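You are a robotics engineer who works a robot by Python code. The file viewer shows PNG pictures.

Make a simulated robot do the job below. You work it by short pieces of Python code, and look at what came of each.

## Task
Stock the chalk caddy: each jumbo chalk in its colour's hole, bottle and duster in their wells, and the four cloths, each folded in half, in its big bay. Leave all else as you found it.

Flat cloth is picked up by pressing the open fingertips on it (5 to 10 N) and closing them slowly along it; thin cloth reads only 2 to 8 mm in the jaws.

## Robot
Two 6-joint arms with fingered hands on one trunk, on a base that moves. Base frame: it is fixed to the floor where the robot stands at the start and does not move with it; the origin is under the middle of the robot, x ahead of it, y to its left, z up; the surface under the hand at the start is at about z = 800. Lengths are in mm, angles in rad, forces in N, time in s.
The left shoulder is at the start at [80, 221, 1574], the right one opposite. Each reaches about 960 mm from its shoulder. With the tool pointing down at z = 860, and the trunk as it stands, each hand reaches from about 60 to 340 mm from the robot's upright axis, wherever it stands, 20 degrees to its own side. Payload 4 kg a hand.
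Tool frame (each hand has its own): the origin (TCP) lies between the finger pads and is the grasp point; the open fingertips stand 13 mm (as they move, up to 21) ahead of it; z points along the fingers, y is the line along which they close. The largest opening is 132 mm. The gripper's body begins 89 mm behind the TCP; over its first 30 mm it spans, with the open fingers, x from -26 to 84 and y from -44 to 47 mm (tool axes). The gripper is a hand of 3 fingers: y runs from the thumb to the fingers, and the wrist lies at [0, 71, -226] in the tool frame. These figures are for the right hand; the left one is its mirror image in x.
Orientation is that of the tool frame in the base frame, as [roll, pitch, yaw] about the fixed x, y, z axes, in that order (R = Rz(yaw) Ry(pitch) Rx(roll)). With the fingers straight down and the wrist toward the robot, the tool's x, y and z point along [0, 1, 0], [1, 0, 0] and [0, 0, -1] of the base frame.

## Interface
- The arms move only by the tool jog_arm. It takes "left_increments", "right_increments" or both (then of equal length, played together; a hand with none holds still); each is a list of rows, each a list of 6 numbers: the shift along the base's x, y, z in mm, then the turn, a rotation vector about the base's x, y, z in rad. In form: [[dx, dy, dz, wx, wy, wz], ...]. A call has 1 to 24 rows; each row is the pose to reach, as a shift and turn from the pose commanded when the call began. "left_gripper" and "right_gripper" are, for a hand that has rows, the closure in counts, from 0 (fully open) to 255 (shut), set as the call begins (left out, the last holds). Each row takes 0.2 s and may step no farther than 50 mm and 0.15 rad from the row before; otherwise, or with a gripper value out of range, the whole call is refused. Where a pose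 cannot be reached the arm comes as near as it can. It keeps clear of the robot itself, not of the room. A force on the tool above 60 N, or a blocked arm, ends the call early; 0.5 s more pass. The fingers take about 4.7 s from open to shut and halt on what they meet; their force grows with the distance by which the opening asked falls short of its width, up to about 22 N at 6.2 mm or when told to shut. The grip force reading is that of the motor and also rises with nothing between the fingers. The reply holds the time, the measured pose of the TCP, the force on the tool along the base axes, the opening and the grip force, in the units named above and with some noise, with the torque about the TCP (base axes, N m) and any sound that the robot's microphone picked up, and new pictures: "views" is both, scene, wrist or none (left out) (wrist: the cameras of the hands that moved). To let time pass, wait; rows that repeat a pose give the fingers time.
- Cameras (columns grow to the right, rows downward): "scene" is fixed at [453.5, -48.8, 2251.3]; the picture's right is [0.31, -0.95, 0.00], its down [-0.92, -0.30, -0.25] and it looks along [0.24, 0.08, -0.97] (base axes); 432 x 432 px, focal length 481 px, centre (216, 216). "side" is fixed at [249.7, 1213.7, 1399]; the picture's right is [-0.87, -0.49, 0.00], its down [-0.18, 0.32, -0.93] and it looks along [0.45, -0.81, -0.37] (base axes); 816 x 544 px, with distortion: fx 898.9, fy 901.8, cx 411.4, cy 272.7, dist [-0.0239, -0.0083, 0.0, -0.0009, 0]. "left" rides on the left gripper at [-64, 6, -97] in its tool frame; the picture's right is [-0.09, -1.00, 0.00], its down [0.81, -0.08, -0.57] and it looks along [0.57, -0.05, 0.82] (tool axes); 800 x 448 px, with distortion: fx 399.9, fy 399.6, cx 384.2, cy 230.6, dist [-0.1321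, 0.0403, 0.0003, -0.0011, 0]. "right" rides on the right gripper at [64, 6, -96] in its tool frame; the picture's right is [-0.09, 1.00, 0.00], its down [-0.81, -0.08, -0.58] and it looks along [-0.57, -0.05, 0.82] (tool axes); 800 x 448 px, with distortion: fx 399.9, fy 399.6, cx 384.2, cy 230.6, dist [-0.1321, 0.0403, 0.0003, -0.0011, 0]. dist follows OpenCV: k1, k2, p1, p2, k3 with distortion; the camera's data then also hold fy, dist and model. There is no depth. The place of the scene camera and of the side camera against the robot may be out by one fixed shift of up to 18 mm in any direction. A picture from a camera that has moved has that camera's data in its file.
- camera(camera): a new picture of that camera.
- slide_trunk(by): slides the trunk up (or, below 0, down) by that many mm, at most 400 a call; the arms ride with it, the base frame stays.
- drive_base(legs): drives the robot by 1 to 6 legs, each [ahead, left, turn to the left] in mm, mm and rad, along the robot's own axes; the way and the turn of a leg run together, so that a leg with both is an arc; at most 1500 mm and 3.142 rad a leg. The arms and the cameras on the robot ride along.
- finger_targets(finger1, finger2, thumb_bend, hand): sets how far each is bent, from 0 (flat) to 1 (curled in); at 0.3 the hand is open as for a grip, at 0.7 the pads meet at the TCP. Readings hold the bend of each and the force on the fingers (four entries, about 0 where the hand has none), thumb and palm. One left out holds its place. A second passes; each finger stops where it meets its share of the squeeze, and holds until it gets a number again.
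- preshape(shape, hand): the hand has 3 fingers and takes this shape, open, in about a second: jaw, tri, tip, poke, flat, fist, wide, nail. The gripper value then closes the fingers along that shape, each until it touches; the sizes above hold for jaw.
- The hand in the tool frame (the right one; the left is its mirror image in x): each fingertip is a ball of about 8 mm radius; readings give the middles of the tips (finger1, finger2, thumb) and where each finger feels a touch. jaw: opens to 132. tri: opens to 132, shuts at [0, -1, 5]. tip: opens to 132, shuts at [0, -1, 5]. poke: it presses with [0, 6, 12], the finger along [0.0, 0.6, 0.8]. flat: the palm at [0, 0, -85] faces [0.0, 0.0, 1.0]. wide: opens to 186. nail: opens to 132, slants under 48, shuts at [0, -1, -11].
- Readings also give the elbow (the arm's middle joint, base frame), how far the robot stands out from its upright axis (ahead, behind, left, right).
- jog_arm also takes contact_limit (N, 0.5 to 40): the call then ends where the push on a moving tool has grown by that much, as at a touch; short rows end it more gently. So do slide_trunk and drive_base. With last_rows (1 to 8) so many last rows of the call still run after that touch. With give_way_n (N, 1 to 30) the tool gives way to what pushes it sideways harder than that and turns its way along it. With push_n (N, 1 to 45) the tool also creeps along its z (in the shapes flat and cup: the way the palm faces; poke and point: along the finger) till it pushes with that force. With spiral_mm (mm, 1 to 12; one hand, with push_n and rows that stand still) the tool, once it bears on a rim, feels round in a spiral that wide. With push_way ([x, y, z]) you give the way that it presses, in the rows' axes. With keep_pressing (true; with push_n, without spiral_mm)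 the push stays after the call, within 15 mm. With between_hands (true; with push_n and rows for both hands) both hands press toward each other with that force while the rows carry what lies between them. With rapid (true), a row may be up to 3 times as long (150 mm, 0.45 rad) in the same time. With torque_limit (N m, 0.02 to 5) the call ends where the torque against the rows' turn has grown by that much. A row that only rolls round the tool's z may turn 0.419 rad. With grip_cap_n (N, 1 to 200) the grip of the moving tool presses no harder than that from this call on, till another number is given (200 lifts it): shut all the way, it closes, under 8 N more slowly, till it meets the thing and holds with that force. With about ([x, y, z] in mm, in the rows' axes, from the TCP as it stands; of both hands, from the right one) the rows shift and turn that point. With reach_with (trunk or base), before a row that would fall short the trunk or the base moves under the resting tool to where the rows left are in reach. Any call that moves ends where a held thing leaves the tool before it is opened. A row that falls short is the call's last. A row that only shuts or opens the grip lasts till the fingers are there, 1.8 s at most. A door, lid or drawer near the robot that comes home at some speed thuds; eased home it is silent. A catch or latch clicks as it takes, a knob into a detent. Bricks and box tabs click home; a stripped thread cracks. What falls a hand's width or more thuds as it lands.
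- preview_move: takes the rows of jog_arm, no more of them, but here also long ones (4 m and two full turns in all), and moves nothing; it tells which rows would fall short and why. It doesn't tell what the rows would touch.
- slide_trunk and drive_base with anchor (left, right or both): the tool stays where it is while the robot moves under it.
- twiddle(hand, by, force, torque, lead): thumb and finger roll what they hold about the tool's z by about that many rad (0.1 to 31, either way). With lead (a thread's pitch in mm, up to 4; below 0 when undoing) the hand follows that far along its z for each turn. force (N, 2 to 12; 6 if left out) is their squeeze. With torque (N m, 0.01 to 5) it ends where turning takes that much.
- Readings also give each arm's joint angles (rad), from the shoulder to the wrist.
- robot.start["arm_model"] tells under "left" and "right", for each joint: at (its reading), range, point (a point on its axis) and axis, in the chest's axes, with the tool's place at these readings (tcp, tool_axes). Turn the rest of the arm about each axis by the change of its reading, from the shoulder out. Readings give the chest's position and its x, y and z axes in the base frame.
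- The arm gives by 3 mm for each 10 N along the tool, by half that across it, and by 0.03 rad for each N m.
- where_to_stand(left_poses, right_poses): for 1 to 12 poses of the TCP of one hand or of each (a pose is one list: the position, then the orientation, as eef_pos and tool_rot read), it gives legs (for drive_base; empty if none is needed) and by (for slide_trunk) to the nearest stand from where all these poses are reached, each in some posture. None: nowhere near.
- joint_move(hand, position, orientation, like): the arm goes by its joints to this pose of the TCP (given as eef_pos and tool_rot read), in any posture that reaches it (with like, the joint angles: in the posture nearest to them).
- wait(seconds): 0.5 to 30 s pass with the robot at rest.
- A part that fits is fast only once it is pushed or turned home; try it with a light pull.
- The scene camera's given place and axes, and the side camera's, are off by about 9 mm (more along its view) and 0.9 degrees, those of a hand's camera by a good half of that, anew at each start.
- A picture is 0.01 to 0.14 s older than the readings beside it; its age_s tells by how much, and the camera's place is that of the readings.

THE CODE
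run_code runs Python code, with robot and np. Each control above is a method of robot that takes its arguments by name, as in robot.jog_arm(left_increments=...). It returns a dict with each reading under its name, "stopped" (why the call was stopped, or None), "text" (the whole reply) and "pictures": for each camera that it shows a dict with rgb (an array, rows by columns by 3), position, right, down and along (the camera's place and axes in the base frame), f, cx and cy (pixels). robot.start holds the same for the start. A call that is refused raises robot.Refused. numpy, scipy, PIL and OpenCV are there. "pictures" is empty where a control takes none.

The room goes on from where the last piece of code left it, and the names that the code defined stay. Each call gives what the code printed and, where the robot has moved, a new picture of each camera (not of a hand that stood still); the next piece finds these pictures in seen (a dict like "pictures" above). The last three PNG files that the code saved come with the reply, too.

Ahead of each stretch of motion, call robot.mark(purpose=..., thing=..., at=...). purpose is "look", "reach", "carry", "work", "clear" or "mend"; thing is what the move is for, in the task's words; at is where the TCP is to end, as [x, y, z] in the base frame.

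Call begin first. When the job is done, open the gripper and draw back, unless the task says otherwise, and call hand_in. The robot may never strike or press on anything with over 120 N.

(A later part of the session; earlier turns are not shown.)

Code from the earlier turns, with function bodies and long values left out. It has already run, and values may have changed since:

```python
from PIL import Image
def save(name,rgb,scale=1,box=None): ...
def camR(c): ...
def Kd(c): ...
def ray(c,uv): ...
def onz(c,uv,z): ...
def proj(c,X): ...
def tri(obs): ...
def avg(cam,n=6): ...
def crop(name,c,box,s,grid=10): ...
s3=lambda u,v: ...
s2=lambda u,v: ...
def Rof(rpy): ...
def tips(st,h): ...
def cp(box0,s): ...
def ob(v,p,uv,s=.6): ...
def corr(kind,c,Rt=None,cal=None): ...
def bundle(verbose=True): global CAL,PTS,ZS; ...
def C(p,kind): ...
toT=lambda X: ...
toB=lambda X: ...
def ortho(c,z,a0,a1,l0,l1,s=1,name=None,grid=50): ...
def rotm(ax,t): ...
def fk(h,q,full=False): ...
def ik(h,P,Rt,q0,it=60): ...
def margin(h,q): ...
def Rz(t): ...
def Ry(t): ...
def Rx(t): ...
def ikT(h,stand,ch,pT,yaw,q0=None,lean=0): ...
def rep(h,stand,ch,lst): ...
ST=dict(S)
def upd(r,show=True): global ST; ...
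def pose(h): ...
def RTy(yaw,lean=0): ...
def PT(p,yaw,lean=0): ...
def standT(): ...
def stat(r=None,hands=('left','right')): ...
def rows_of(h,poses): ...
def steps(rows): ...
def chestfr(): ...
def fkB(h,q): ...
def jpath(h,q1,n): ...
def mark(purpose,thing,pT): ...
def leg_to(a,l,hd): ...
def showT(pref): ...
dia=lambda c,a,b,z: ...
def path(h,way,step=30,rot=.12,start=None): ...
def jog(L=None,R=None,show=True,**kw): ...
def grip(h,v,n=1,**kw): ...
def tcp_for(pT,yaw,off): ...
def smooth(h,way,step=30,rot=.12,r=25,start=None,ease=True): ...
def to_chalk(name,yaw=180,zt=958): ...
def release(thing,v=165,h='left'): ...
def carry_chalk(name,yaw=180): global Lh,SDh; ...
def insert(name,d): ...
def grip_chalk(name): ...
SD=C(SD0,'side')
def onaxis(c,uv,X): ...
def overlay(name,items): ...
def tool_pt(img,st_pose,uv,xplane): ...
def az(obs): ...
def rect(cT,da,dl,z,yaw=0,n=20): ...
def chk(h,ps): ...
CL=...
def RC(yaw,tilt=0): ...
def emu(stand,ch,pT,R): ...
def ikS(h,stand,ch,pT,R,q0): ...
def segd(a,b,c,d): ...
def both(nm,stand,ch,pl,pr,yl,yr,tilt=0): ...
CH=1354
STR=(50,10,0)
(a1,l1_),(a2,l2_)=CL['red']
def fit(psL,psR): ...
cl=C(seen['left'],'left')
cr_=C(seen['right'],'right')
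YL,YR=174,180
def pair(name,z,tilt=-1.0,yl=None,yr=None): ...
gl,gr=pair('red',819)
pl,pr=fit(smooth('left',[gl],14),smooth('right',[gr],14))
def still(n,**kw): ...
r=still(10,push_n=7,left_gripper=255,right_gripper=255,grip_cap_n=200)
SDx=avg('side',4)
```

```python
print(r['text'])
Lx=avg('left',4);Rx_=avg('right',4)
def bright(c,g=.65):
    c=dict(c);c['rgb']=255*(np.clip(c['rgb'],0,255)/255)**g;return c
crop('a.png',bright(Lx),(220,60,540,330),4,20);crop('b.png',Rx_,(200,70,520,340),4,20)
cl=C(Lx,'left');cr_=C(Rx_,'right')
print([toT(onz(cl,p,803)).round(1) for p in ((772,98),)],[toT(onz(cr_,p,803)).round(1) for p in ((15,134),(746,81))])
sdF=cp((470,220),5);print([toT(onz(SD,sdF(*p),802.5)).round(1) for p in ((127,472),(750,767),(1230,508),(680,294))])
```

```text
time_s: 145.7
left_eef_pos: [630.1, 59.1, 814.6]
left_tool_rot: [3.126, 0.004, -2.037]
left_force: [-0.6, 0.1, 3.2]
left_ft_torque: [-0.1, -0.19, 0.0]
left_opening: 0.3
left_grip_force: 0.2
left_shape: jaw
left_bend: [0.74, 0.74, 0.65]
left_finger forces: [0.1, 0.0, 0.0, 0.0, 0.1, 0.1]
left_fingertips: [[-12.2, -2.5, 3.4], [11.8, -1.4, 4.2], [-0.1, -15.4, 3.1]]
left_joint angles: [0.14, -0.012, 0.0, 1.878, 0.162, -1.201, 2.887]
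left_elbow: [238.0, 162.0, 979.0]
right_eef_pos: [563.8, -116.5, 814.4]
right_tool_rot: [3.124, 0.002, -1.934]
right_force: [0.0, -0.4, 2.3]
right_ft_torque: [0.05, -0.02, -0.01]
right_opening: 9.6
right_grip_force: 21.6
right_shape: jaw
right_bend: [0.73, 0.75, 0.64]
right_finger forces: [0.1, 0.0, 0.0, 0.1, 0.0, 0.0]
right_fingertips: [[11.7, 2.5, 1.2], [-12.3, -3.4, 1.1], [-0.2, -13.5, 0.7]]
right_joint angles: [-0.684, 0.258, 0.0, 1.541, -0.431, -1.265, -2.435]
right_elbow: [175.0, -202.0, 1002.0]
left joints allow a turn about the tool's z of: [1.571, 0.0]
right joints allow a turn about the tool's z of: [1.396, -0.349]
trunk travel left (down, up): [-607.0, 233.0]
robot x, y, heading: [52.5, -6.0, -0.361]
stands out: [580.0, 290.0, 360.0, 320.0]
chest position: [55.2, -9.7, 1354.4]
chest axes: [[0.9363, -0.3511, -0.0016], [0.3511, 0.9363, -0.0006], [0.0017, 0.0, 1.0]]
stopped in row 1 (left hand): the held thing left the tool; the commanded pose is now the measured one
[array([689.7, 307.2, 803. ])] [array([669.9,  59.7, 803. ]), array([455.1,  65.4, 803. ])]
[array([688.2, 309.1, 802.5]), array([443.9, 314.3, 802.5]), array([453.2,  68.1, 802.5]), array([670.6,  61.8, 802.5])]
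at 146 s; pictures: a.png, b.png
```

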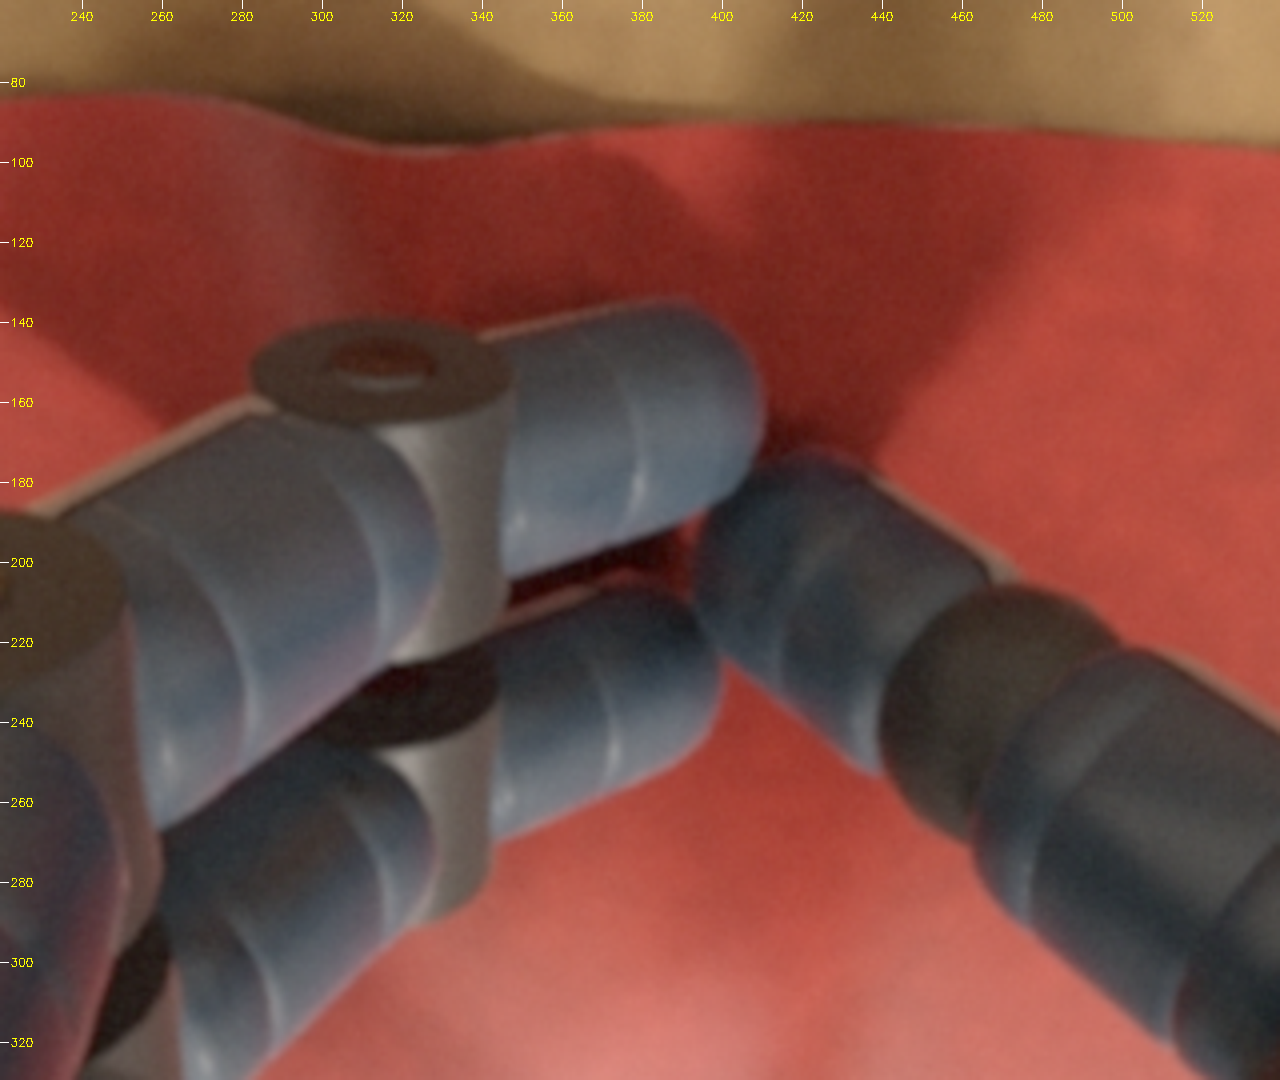

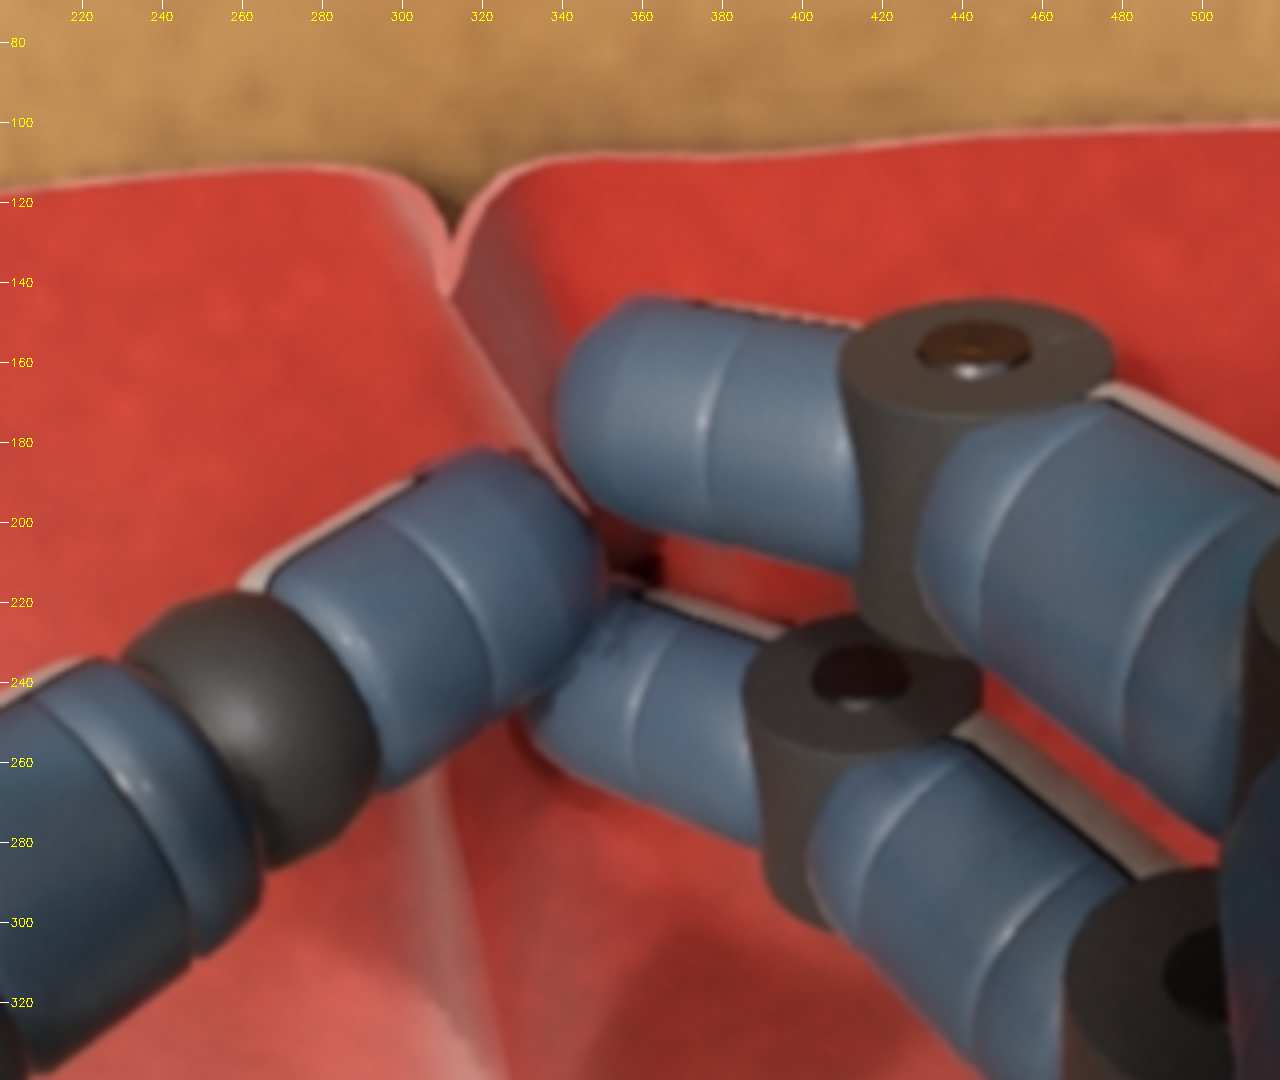

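```python
gl,gr=pair('red',822)
mark('mend','red cloth',toT(gl[0]))
jog([gl]*5,[gr]*5,left_gripper=115,right_gripper=115)
SDx=avg('side',4);crop('a.png',SDx,(470,220,750,400),5,20)
print(ST['left_fingertips'],ST['right_fingertips'])
```

```text
t 147.7 stopped: None stand [51.2 13.1  0.1] chest 1354.3
  left T [567.7 278.9 820.1] yaw 174.1 z [-0.02, -0.001, -1.0] F [-0.6  0.6 -0.5] open 71.6 grip 0.0 q [ 0.14 -0.01  1.89  0.17 -1.22  2.89]
  right T [569.9  91.1 820.9] yaw 180.0 z [-0.02, 0.002, -1.0] F [-0.5  0.1 -0.6] open 72.5 grip 0.0 q [-0.68  0.26  1.55 -0.43 -1.28 -2.44]
[[-12.0, 43.8, 4.8], [12.4, 44.2, 4.4], [0.6, -45.0, 3.8]] [[11.7, 44.1, 6.1], [-11.7, 45.0, 5.6], [0.7, -44.3, 4.4]]
at 148 s; pictures: scene, right, left, side, a.png
```

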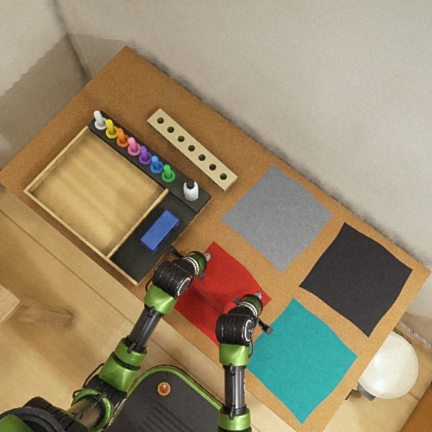

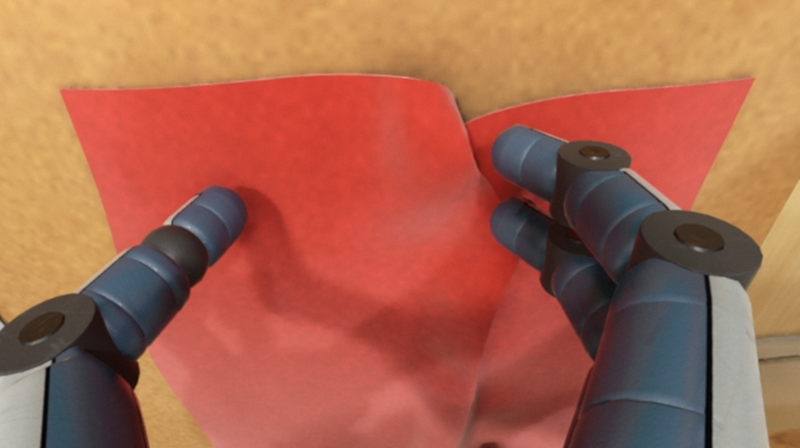

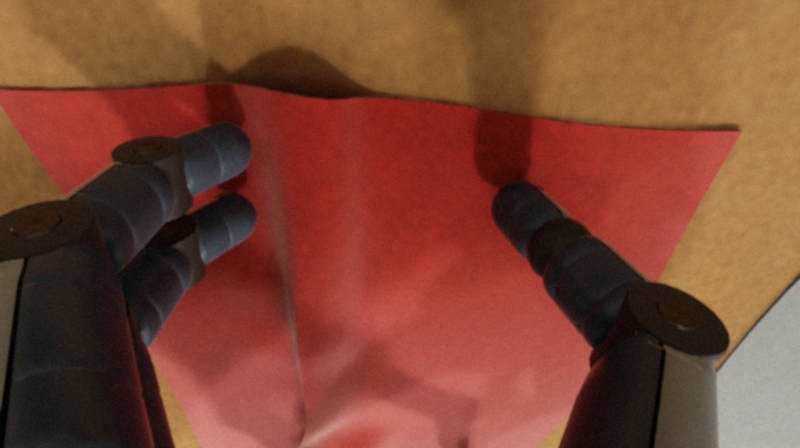

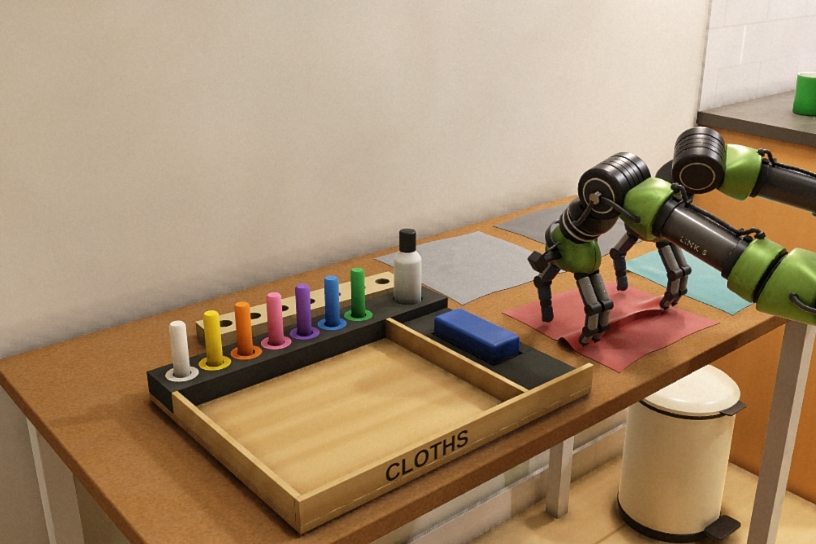

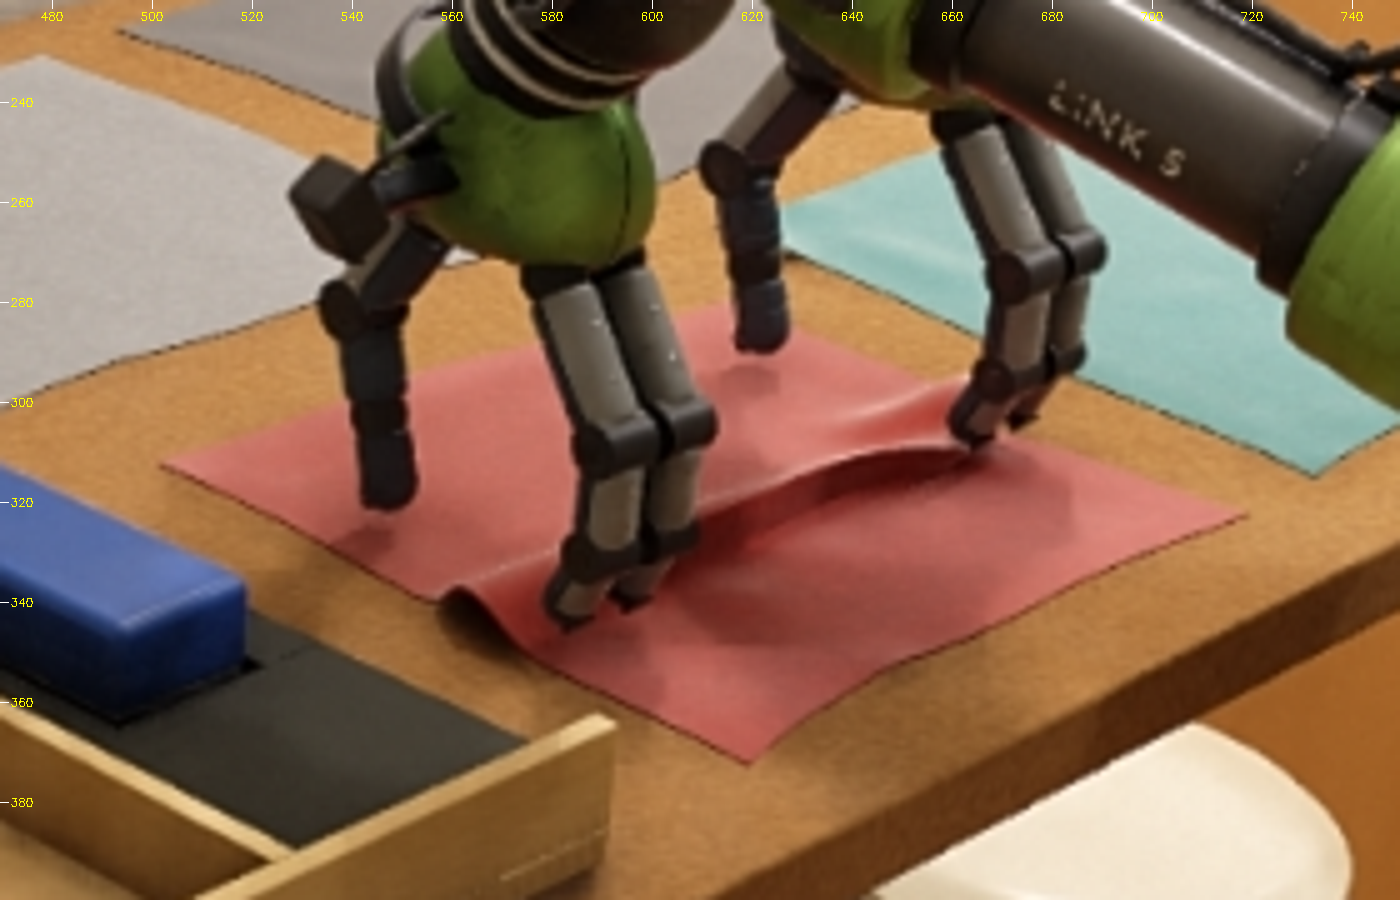

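```python
Lx=avg('left',4);Rx_=avg('right',4);SCx=avg('scene',5)
cl=C(Lx,'left');cr_=C(Rx_,'right')
print('left cam',[toT(onz(cl,p,803)).round(1) for p in ((740,130),(210,83),(245,84),(330,98),(420,99))],'right cam',[toT(onz(cr_,p,803)).round(1) for p in ((61,89),(754,79),(467,123),(400,76))])
print('side',[toT(onz(SD,sdF(*p),802.5)).round(1) for p in ((160,466),(750,767),(1250,517),(437,603),(530,655))])
def multi(name,items,z,box,s):
    ims=[]
    for img,kind in items:
        ortho(C(img,kind),z,*box,s,name,25);ims.append(np.array(Image.open(name)))
    Image.fromarray(np.vstack([np.hstack(ims[:2]),np.hstack(ims[2:])]) if len(ims)==4 else np.hstack(ims)).save(name)
multi('a.png',[(bright(Lx),'left'),(Rx_,'right'),(SDx,'side'),(SCx,'scene')],803,(425,705,40,335),2.2)
```

```text
left cam [array([687.9, 295.7, 803. ]), array([521.3, 309.5, 803. ]), array([531.8, 308.8, 803. ]), array([556.4, 303.9, 803. ]), array([582.7, 303.3, 803. ])] right cam [array([654.9,  50.6, 803. ]), array([447.9,  67.4, 803. ]), array([536.7,  75.3, 803. ]), array([555.5,  59.8, 803. ])]
side [array([684.8, 298.1, 802.5]), array([443.9, 314.3, 802.5]), array([445.6,  69. , 802.5]), array([565.4, 304.1, 802.5]), array([526.1, 308.9, 802.5])]
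at 148 s; pictures: a.png
```

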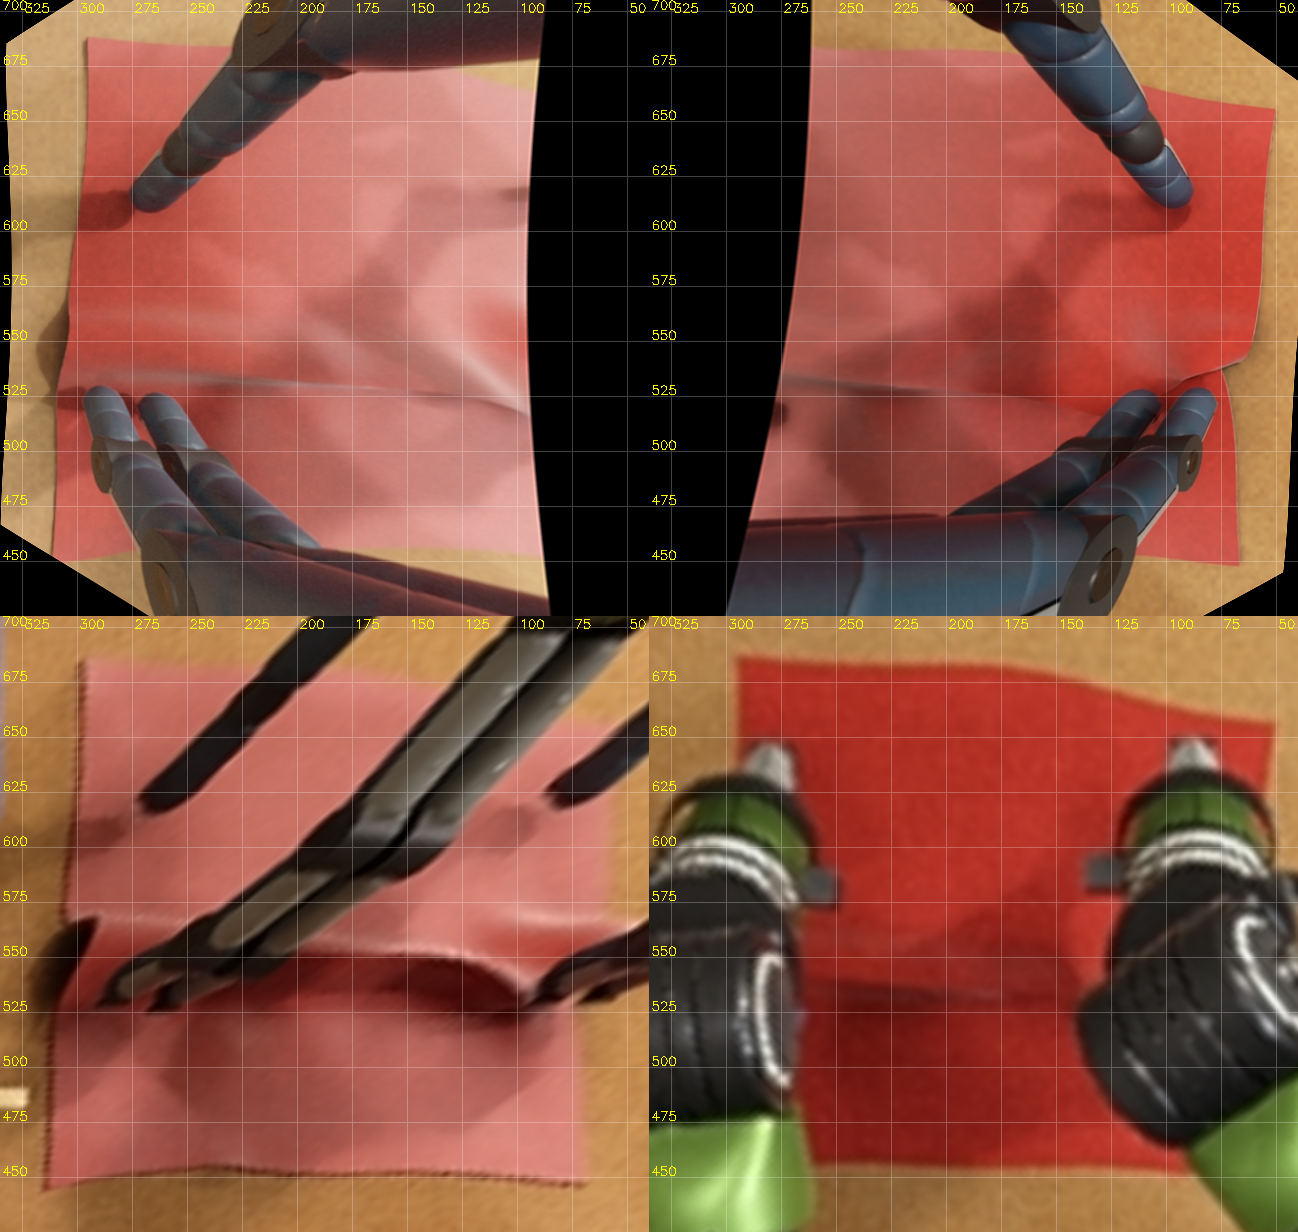

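```python
crop('a.png',bright(Rx_,.8),(380,60,640,340),4,20);crop('b.png',bright(SDx,.8),(620,280,700,330),14,10)
```

```text
at 148 s; pictures: a.png, b.png
```

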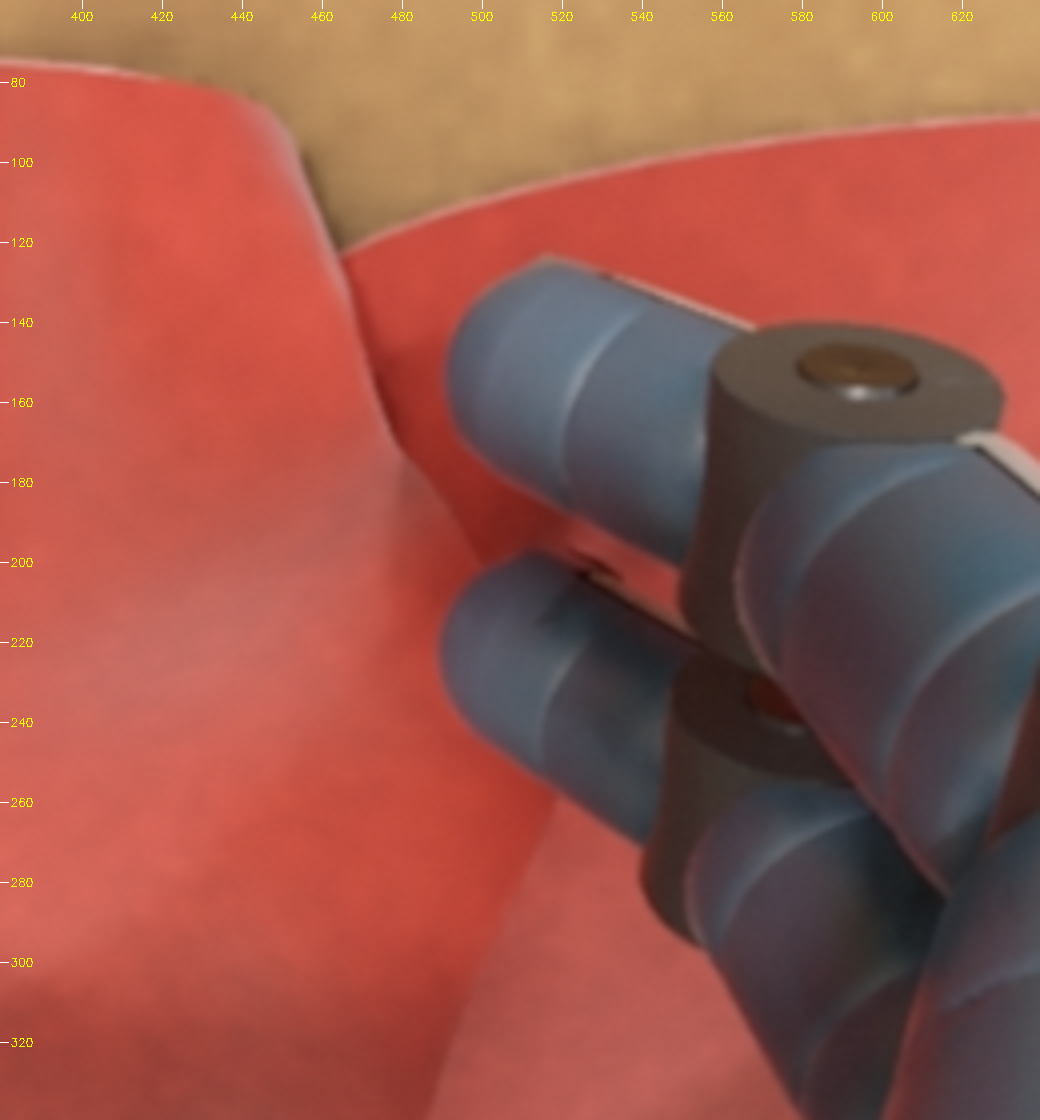

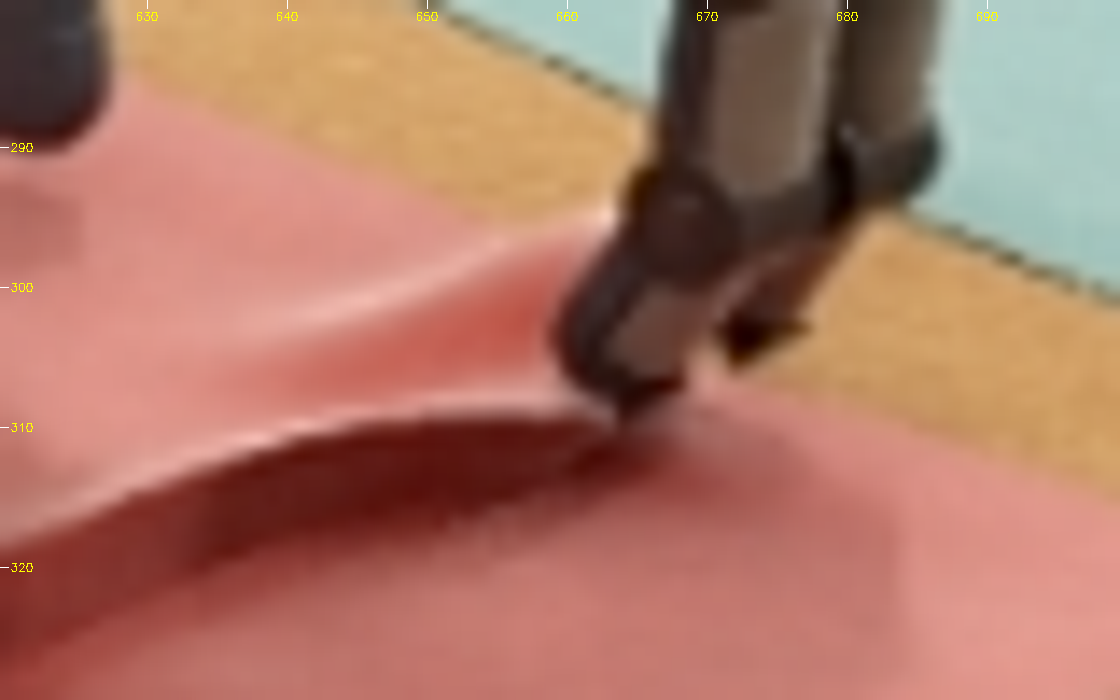

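```python
CL['red']=((567,272),(554.5,90))
gl,gr=pair('red',840)
mark('mend','red cloth',toT(gl[0]))
pl,pr=fit(smooth('left',[(pose('left')[0]+[0,0,18],gl[1],8),gl],12),smooth('right',[(pose('right')[0]+[0,0,18],gr[1],8),gr],12));jog(pl,pr)
def look4(box,s=2.2,z=803,name='a.png'):
    global Lx,Rx_,SDx,SCx
    Lx=avg('left',3);Rx_=avg('right',3);SDx=avg('side',4);SCx=avg('scene',5)
    multi(name,[(bright(Lx,.8),'left'),(Rx_,'right'),(SDx,'side'),(SCx,'scene')],z,box,s)
look4((425,705,40,335),1.8);crop('b.png',SDx,(470,240,750,390),4,20)
```

```text
t 149.0 stopped: None stand [51.2 13.1  0.1] chest 1354.4
  left T [566.7 272.6 840.6] yaw 174.1 z [-0.02, 0.0, -1.0] F [-0.2  0.7  0.2] open 71.6 grip 0.0 q [ 0.13 -0.    1.94  0.15 -1.28  2.92]
  right T [554.   90.1 840.2] yaw 180.0 z [-0.018, 0.002, -1.0] F [0.6 0.4 0.3] open 72.5 grip 0.0 q [-0.7   0.24  1.65 -0.43 -1.35 -2.45]
at 149 s; pictures: scene, right, left, side, a.png, b.png
```

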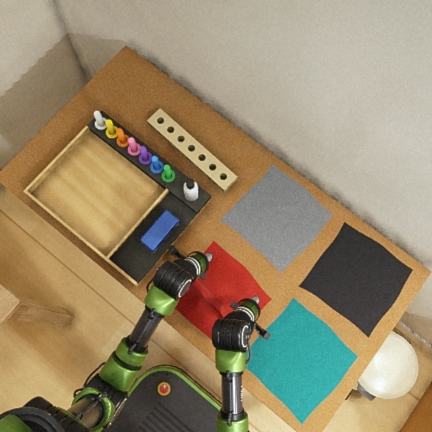

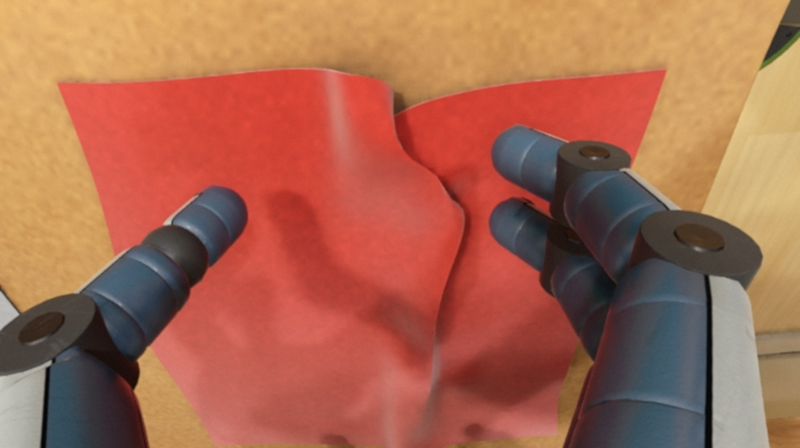

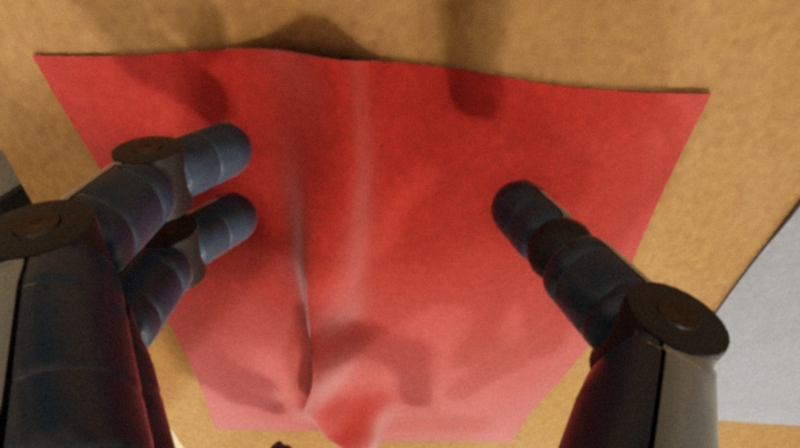

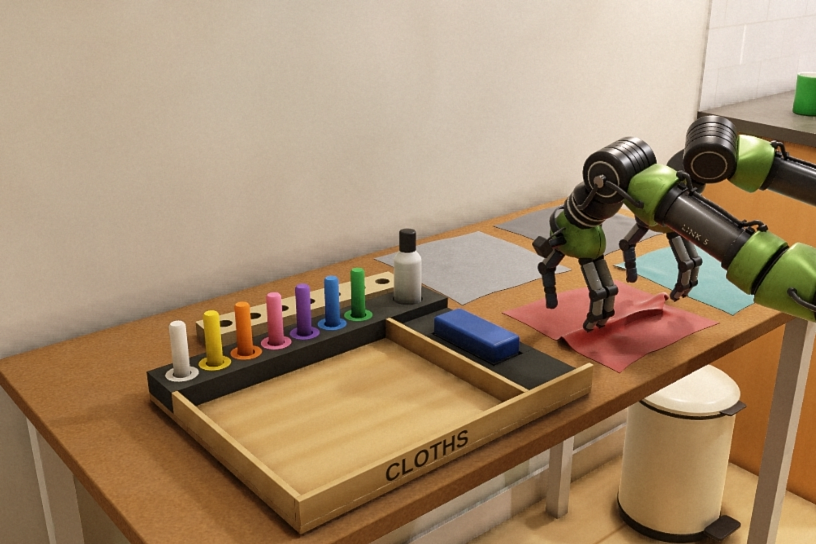

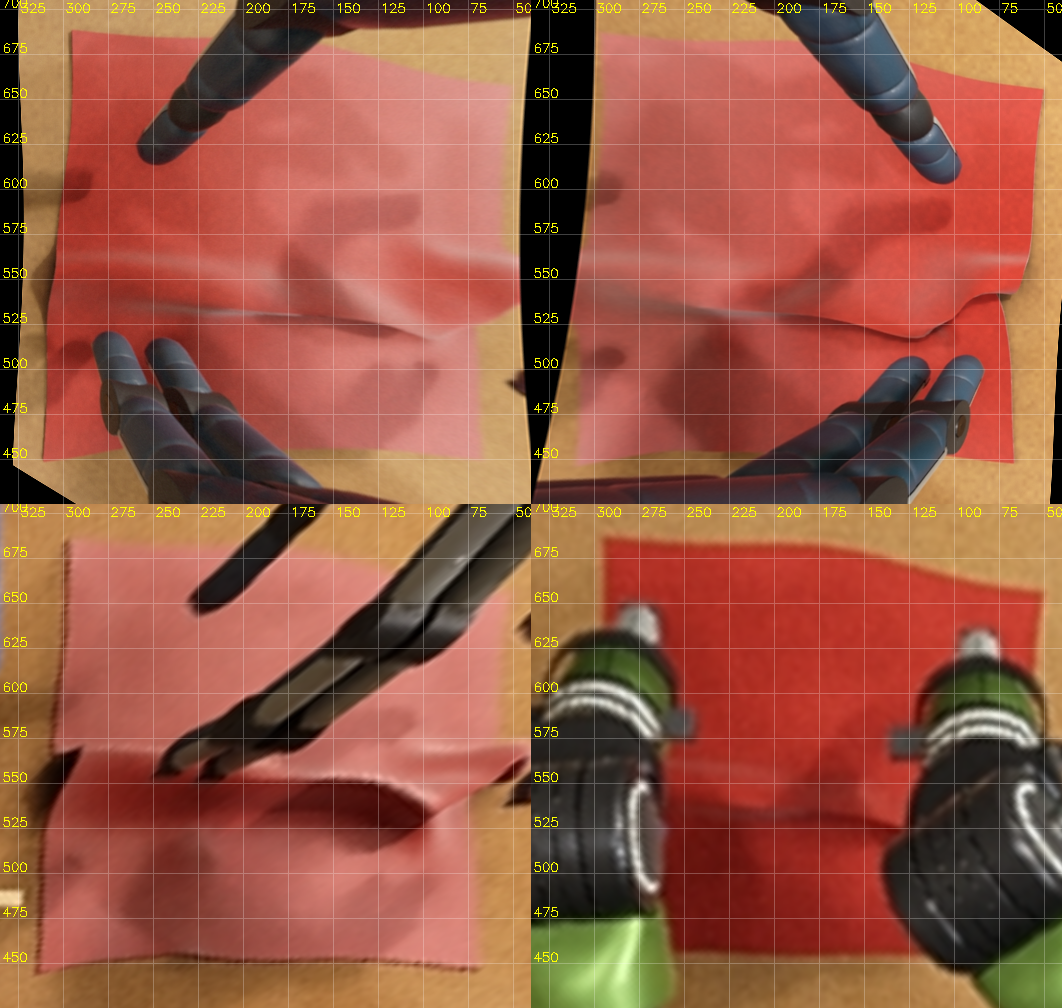

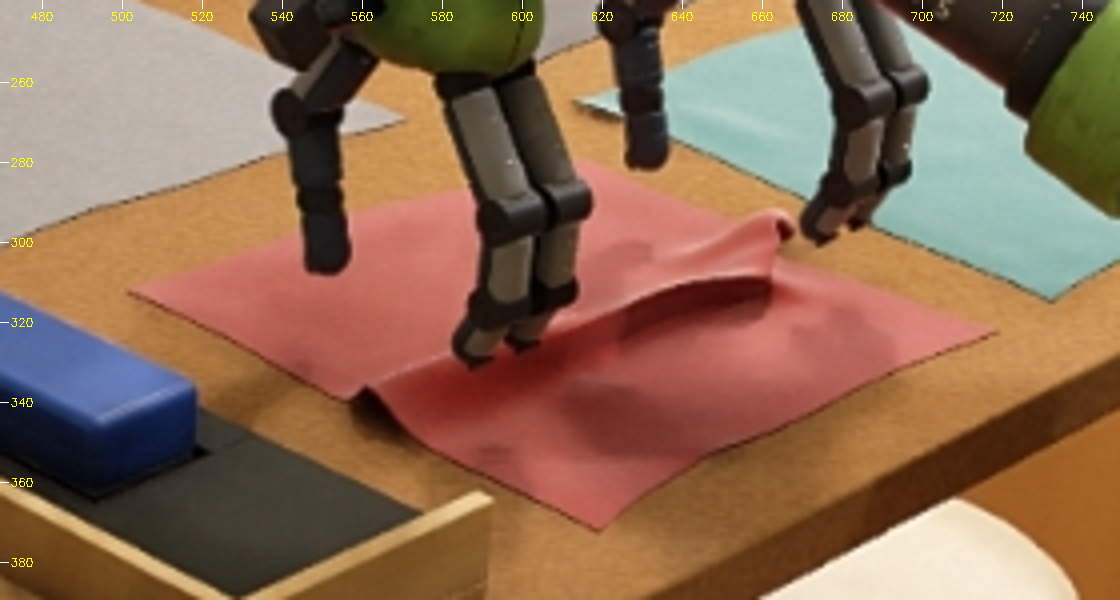

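```python
CL['red']=((567,272),(554,88))
gl,gr=pair('red',818.5)
mark('mend','red cloth',toT(gl[0]))
pl,pr=fit(smooth('left',[gl],14),smooth('right',[gr],14));jog(pl,pr,show=False)
still(4,push_n=9)
mark('work','red cloth',toT(pose('left')[0]))
still(2,push_n=9,left_gripper=190,right_gripper=190)
look4((425,705,40,335),1.8);crop('b.png',SDx,(470,240,750,390),4,20)
```

```text
t 151.0 stopped: None stand [51.1 13.1  0.1] chest 1354.8
  left T [566.3 271.8 814.5] yaw 174.1 z [-0.008, 0.006, -1.0] F [-0.8  2.6 10.1] open 71.3 grip 0.0 q [ 0.12 -0.02  1.88  0.15 -1.19  2.9 ]
  right T [553.7  88.2 814.7] yaw 179.8 z [-0.006, -0.003, -1.0] F [-1.2 -1.9 10.4] open 71.9 grip 0.1 q [-0.7   0.22  1.58 -0.45 -1.28 -2.42]
   left [[-12.0, 43.8, 4.8], [12.4, 44.2, 4.4], [0.6, -45.0, 3.8]] [0.0, 0.0, 0.1, 0.0, 0.0, 0.0]
   right [[11.7, 44.1, 6.1], [-11.7, 45.0, 5.6], [0.7, -44.3, 4.4]] [0.0, 0.1, 0.0, 0.1, 0.0, 0.1]
t 152.8 stopped: stopped in row 2 (left hand): the held thing left the tool; the commanded pose is now the measured one stand [51.2 13.   0.1] chest 1354.5
  left T [566.6 271.4 815.1] yaw 174.1 z [-0.008, 0.006, -1.0] F [-1.1  0.3  9.7] open 30.7 grip 0.0 q [ 0.12 -0.02  1.89  0.15 -1.19  2.9 ]
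  right T [554.8  88.3 814.4] yaw 179.8 z [-0.011, -0.005, -1.0] F [ 0.5  0.6 -0.1] open 18.6 grip 22.3 q [-0.7   0.23  1.58 -0.45 -1.28 -2.42]
   left [[-11.2, 22.6, 4.6], [11.1, 25.0, 4.9], [0.2, -23.4, 3.1]] [0.0, 0.0, 0.0, 0.0, 0.0, 0.1]
   right [[11.7, 4.7, 0.2], [-11.8, 3.4, -0.3], [0.9, -9.7, -1.9]] [0.1, 0.0, 0.1, 0.0, 0.0, 0.1]
at 154 s; pictures: scene, right, left, side, a.png, b.png
```

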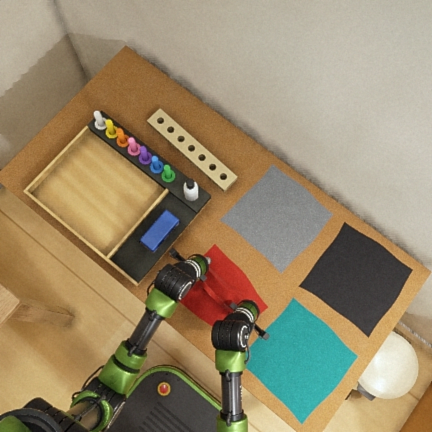

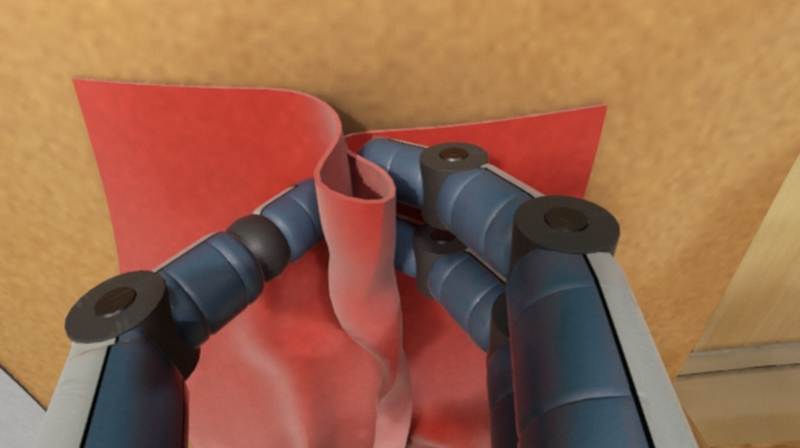

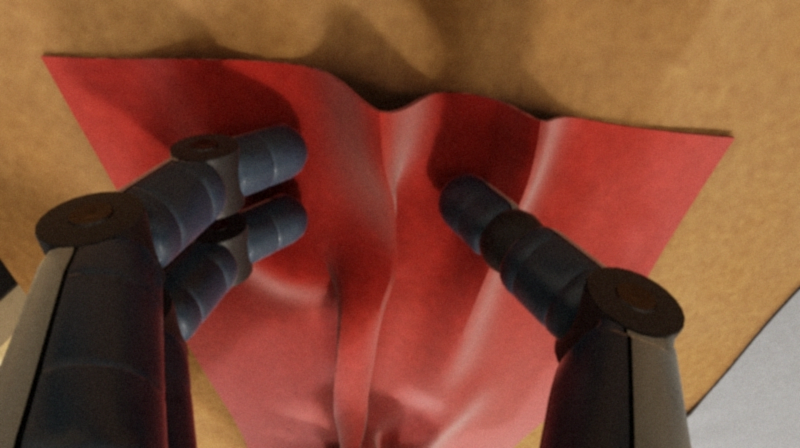

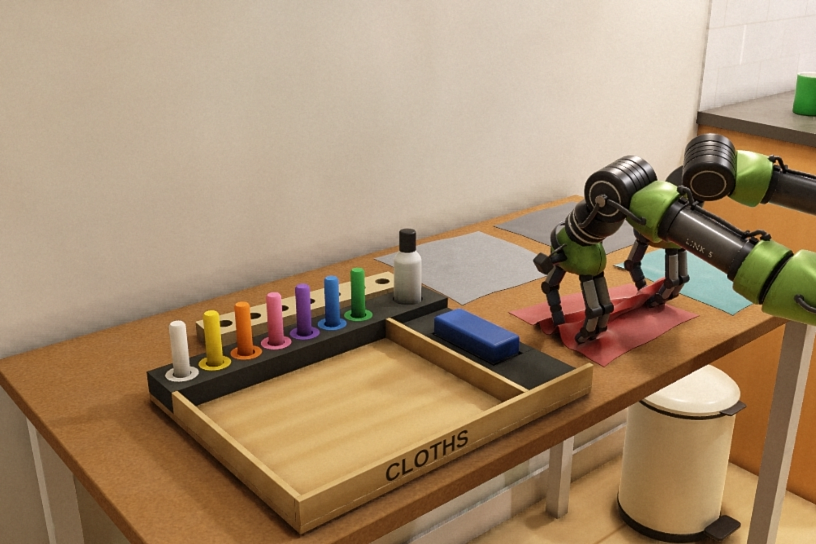

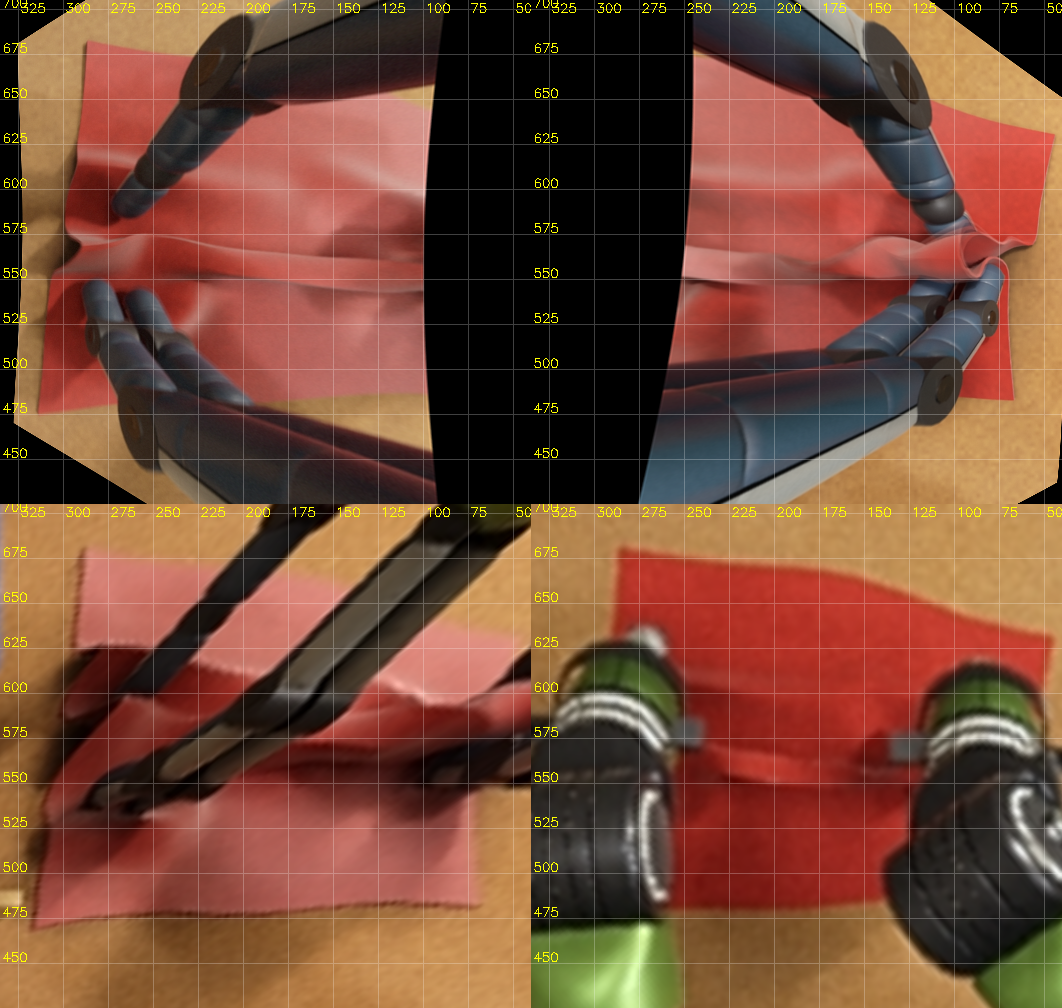

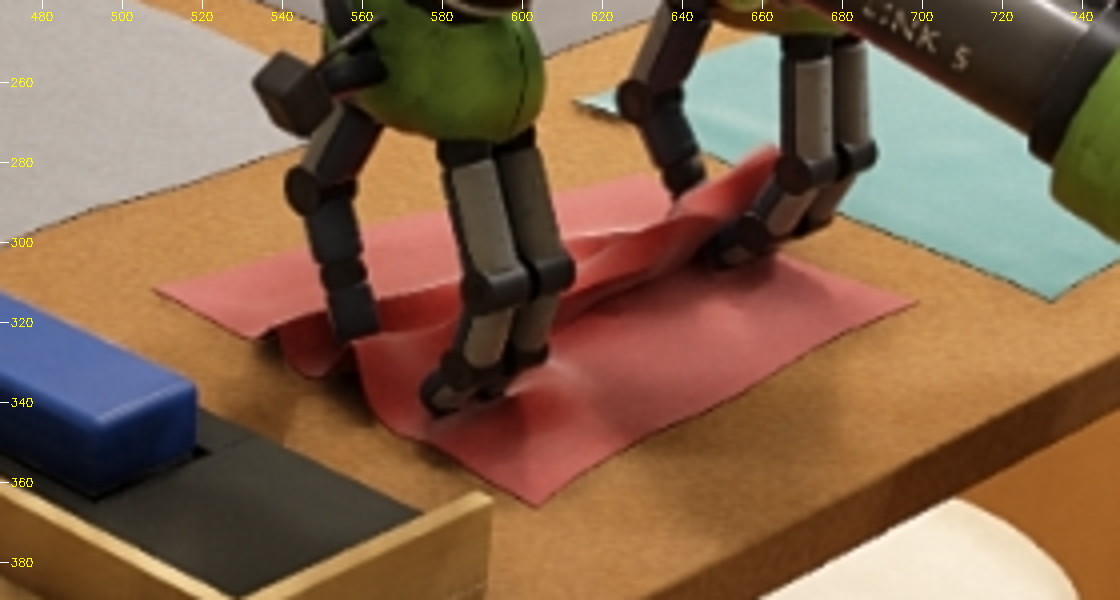

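```python
mark('work','red cloth',toT(pose('left')[0]))
r=grip('left',255,n=3,push_n=8,grip_cap_n=7)
look4((425,705,40,335),1.8);crop('b.png',SDx,(470,240,750,390),4,20)
```

```text
t 159.7 stopped: None stand [51.2 13.1  0.2] chest 1354.3
  left T [567.3 271.4 815.3] yaw 174.1 z [-0.005, 0.005, -1.0] F [1.  0.5 7.1] open 32.8 grip 0.1 q [ 0.12 -0.02  1.89  0.15 -1.19  2.9 ]
  tips [[-12.2, 24.9, 4.7], [11.1, 25.0, 4.9], [0.5, -24.9, 3.6]] [0.0, 0.0, 0.1, 0.0, 0.0, 0.1]
at 160 s; pictures: scene, left, side, a.png, b.png
```

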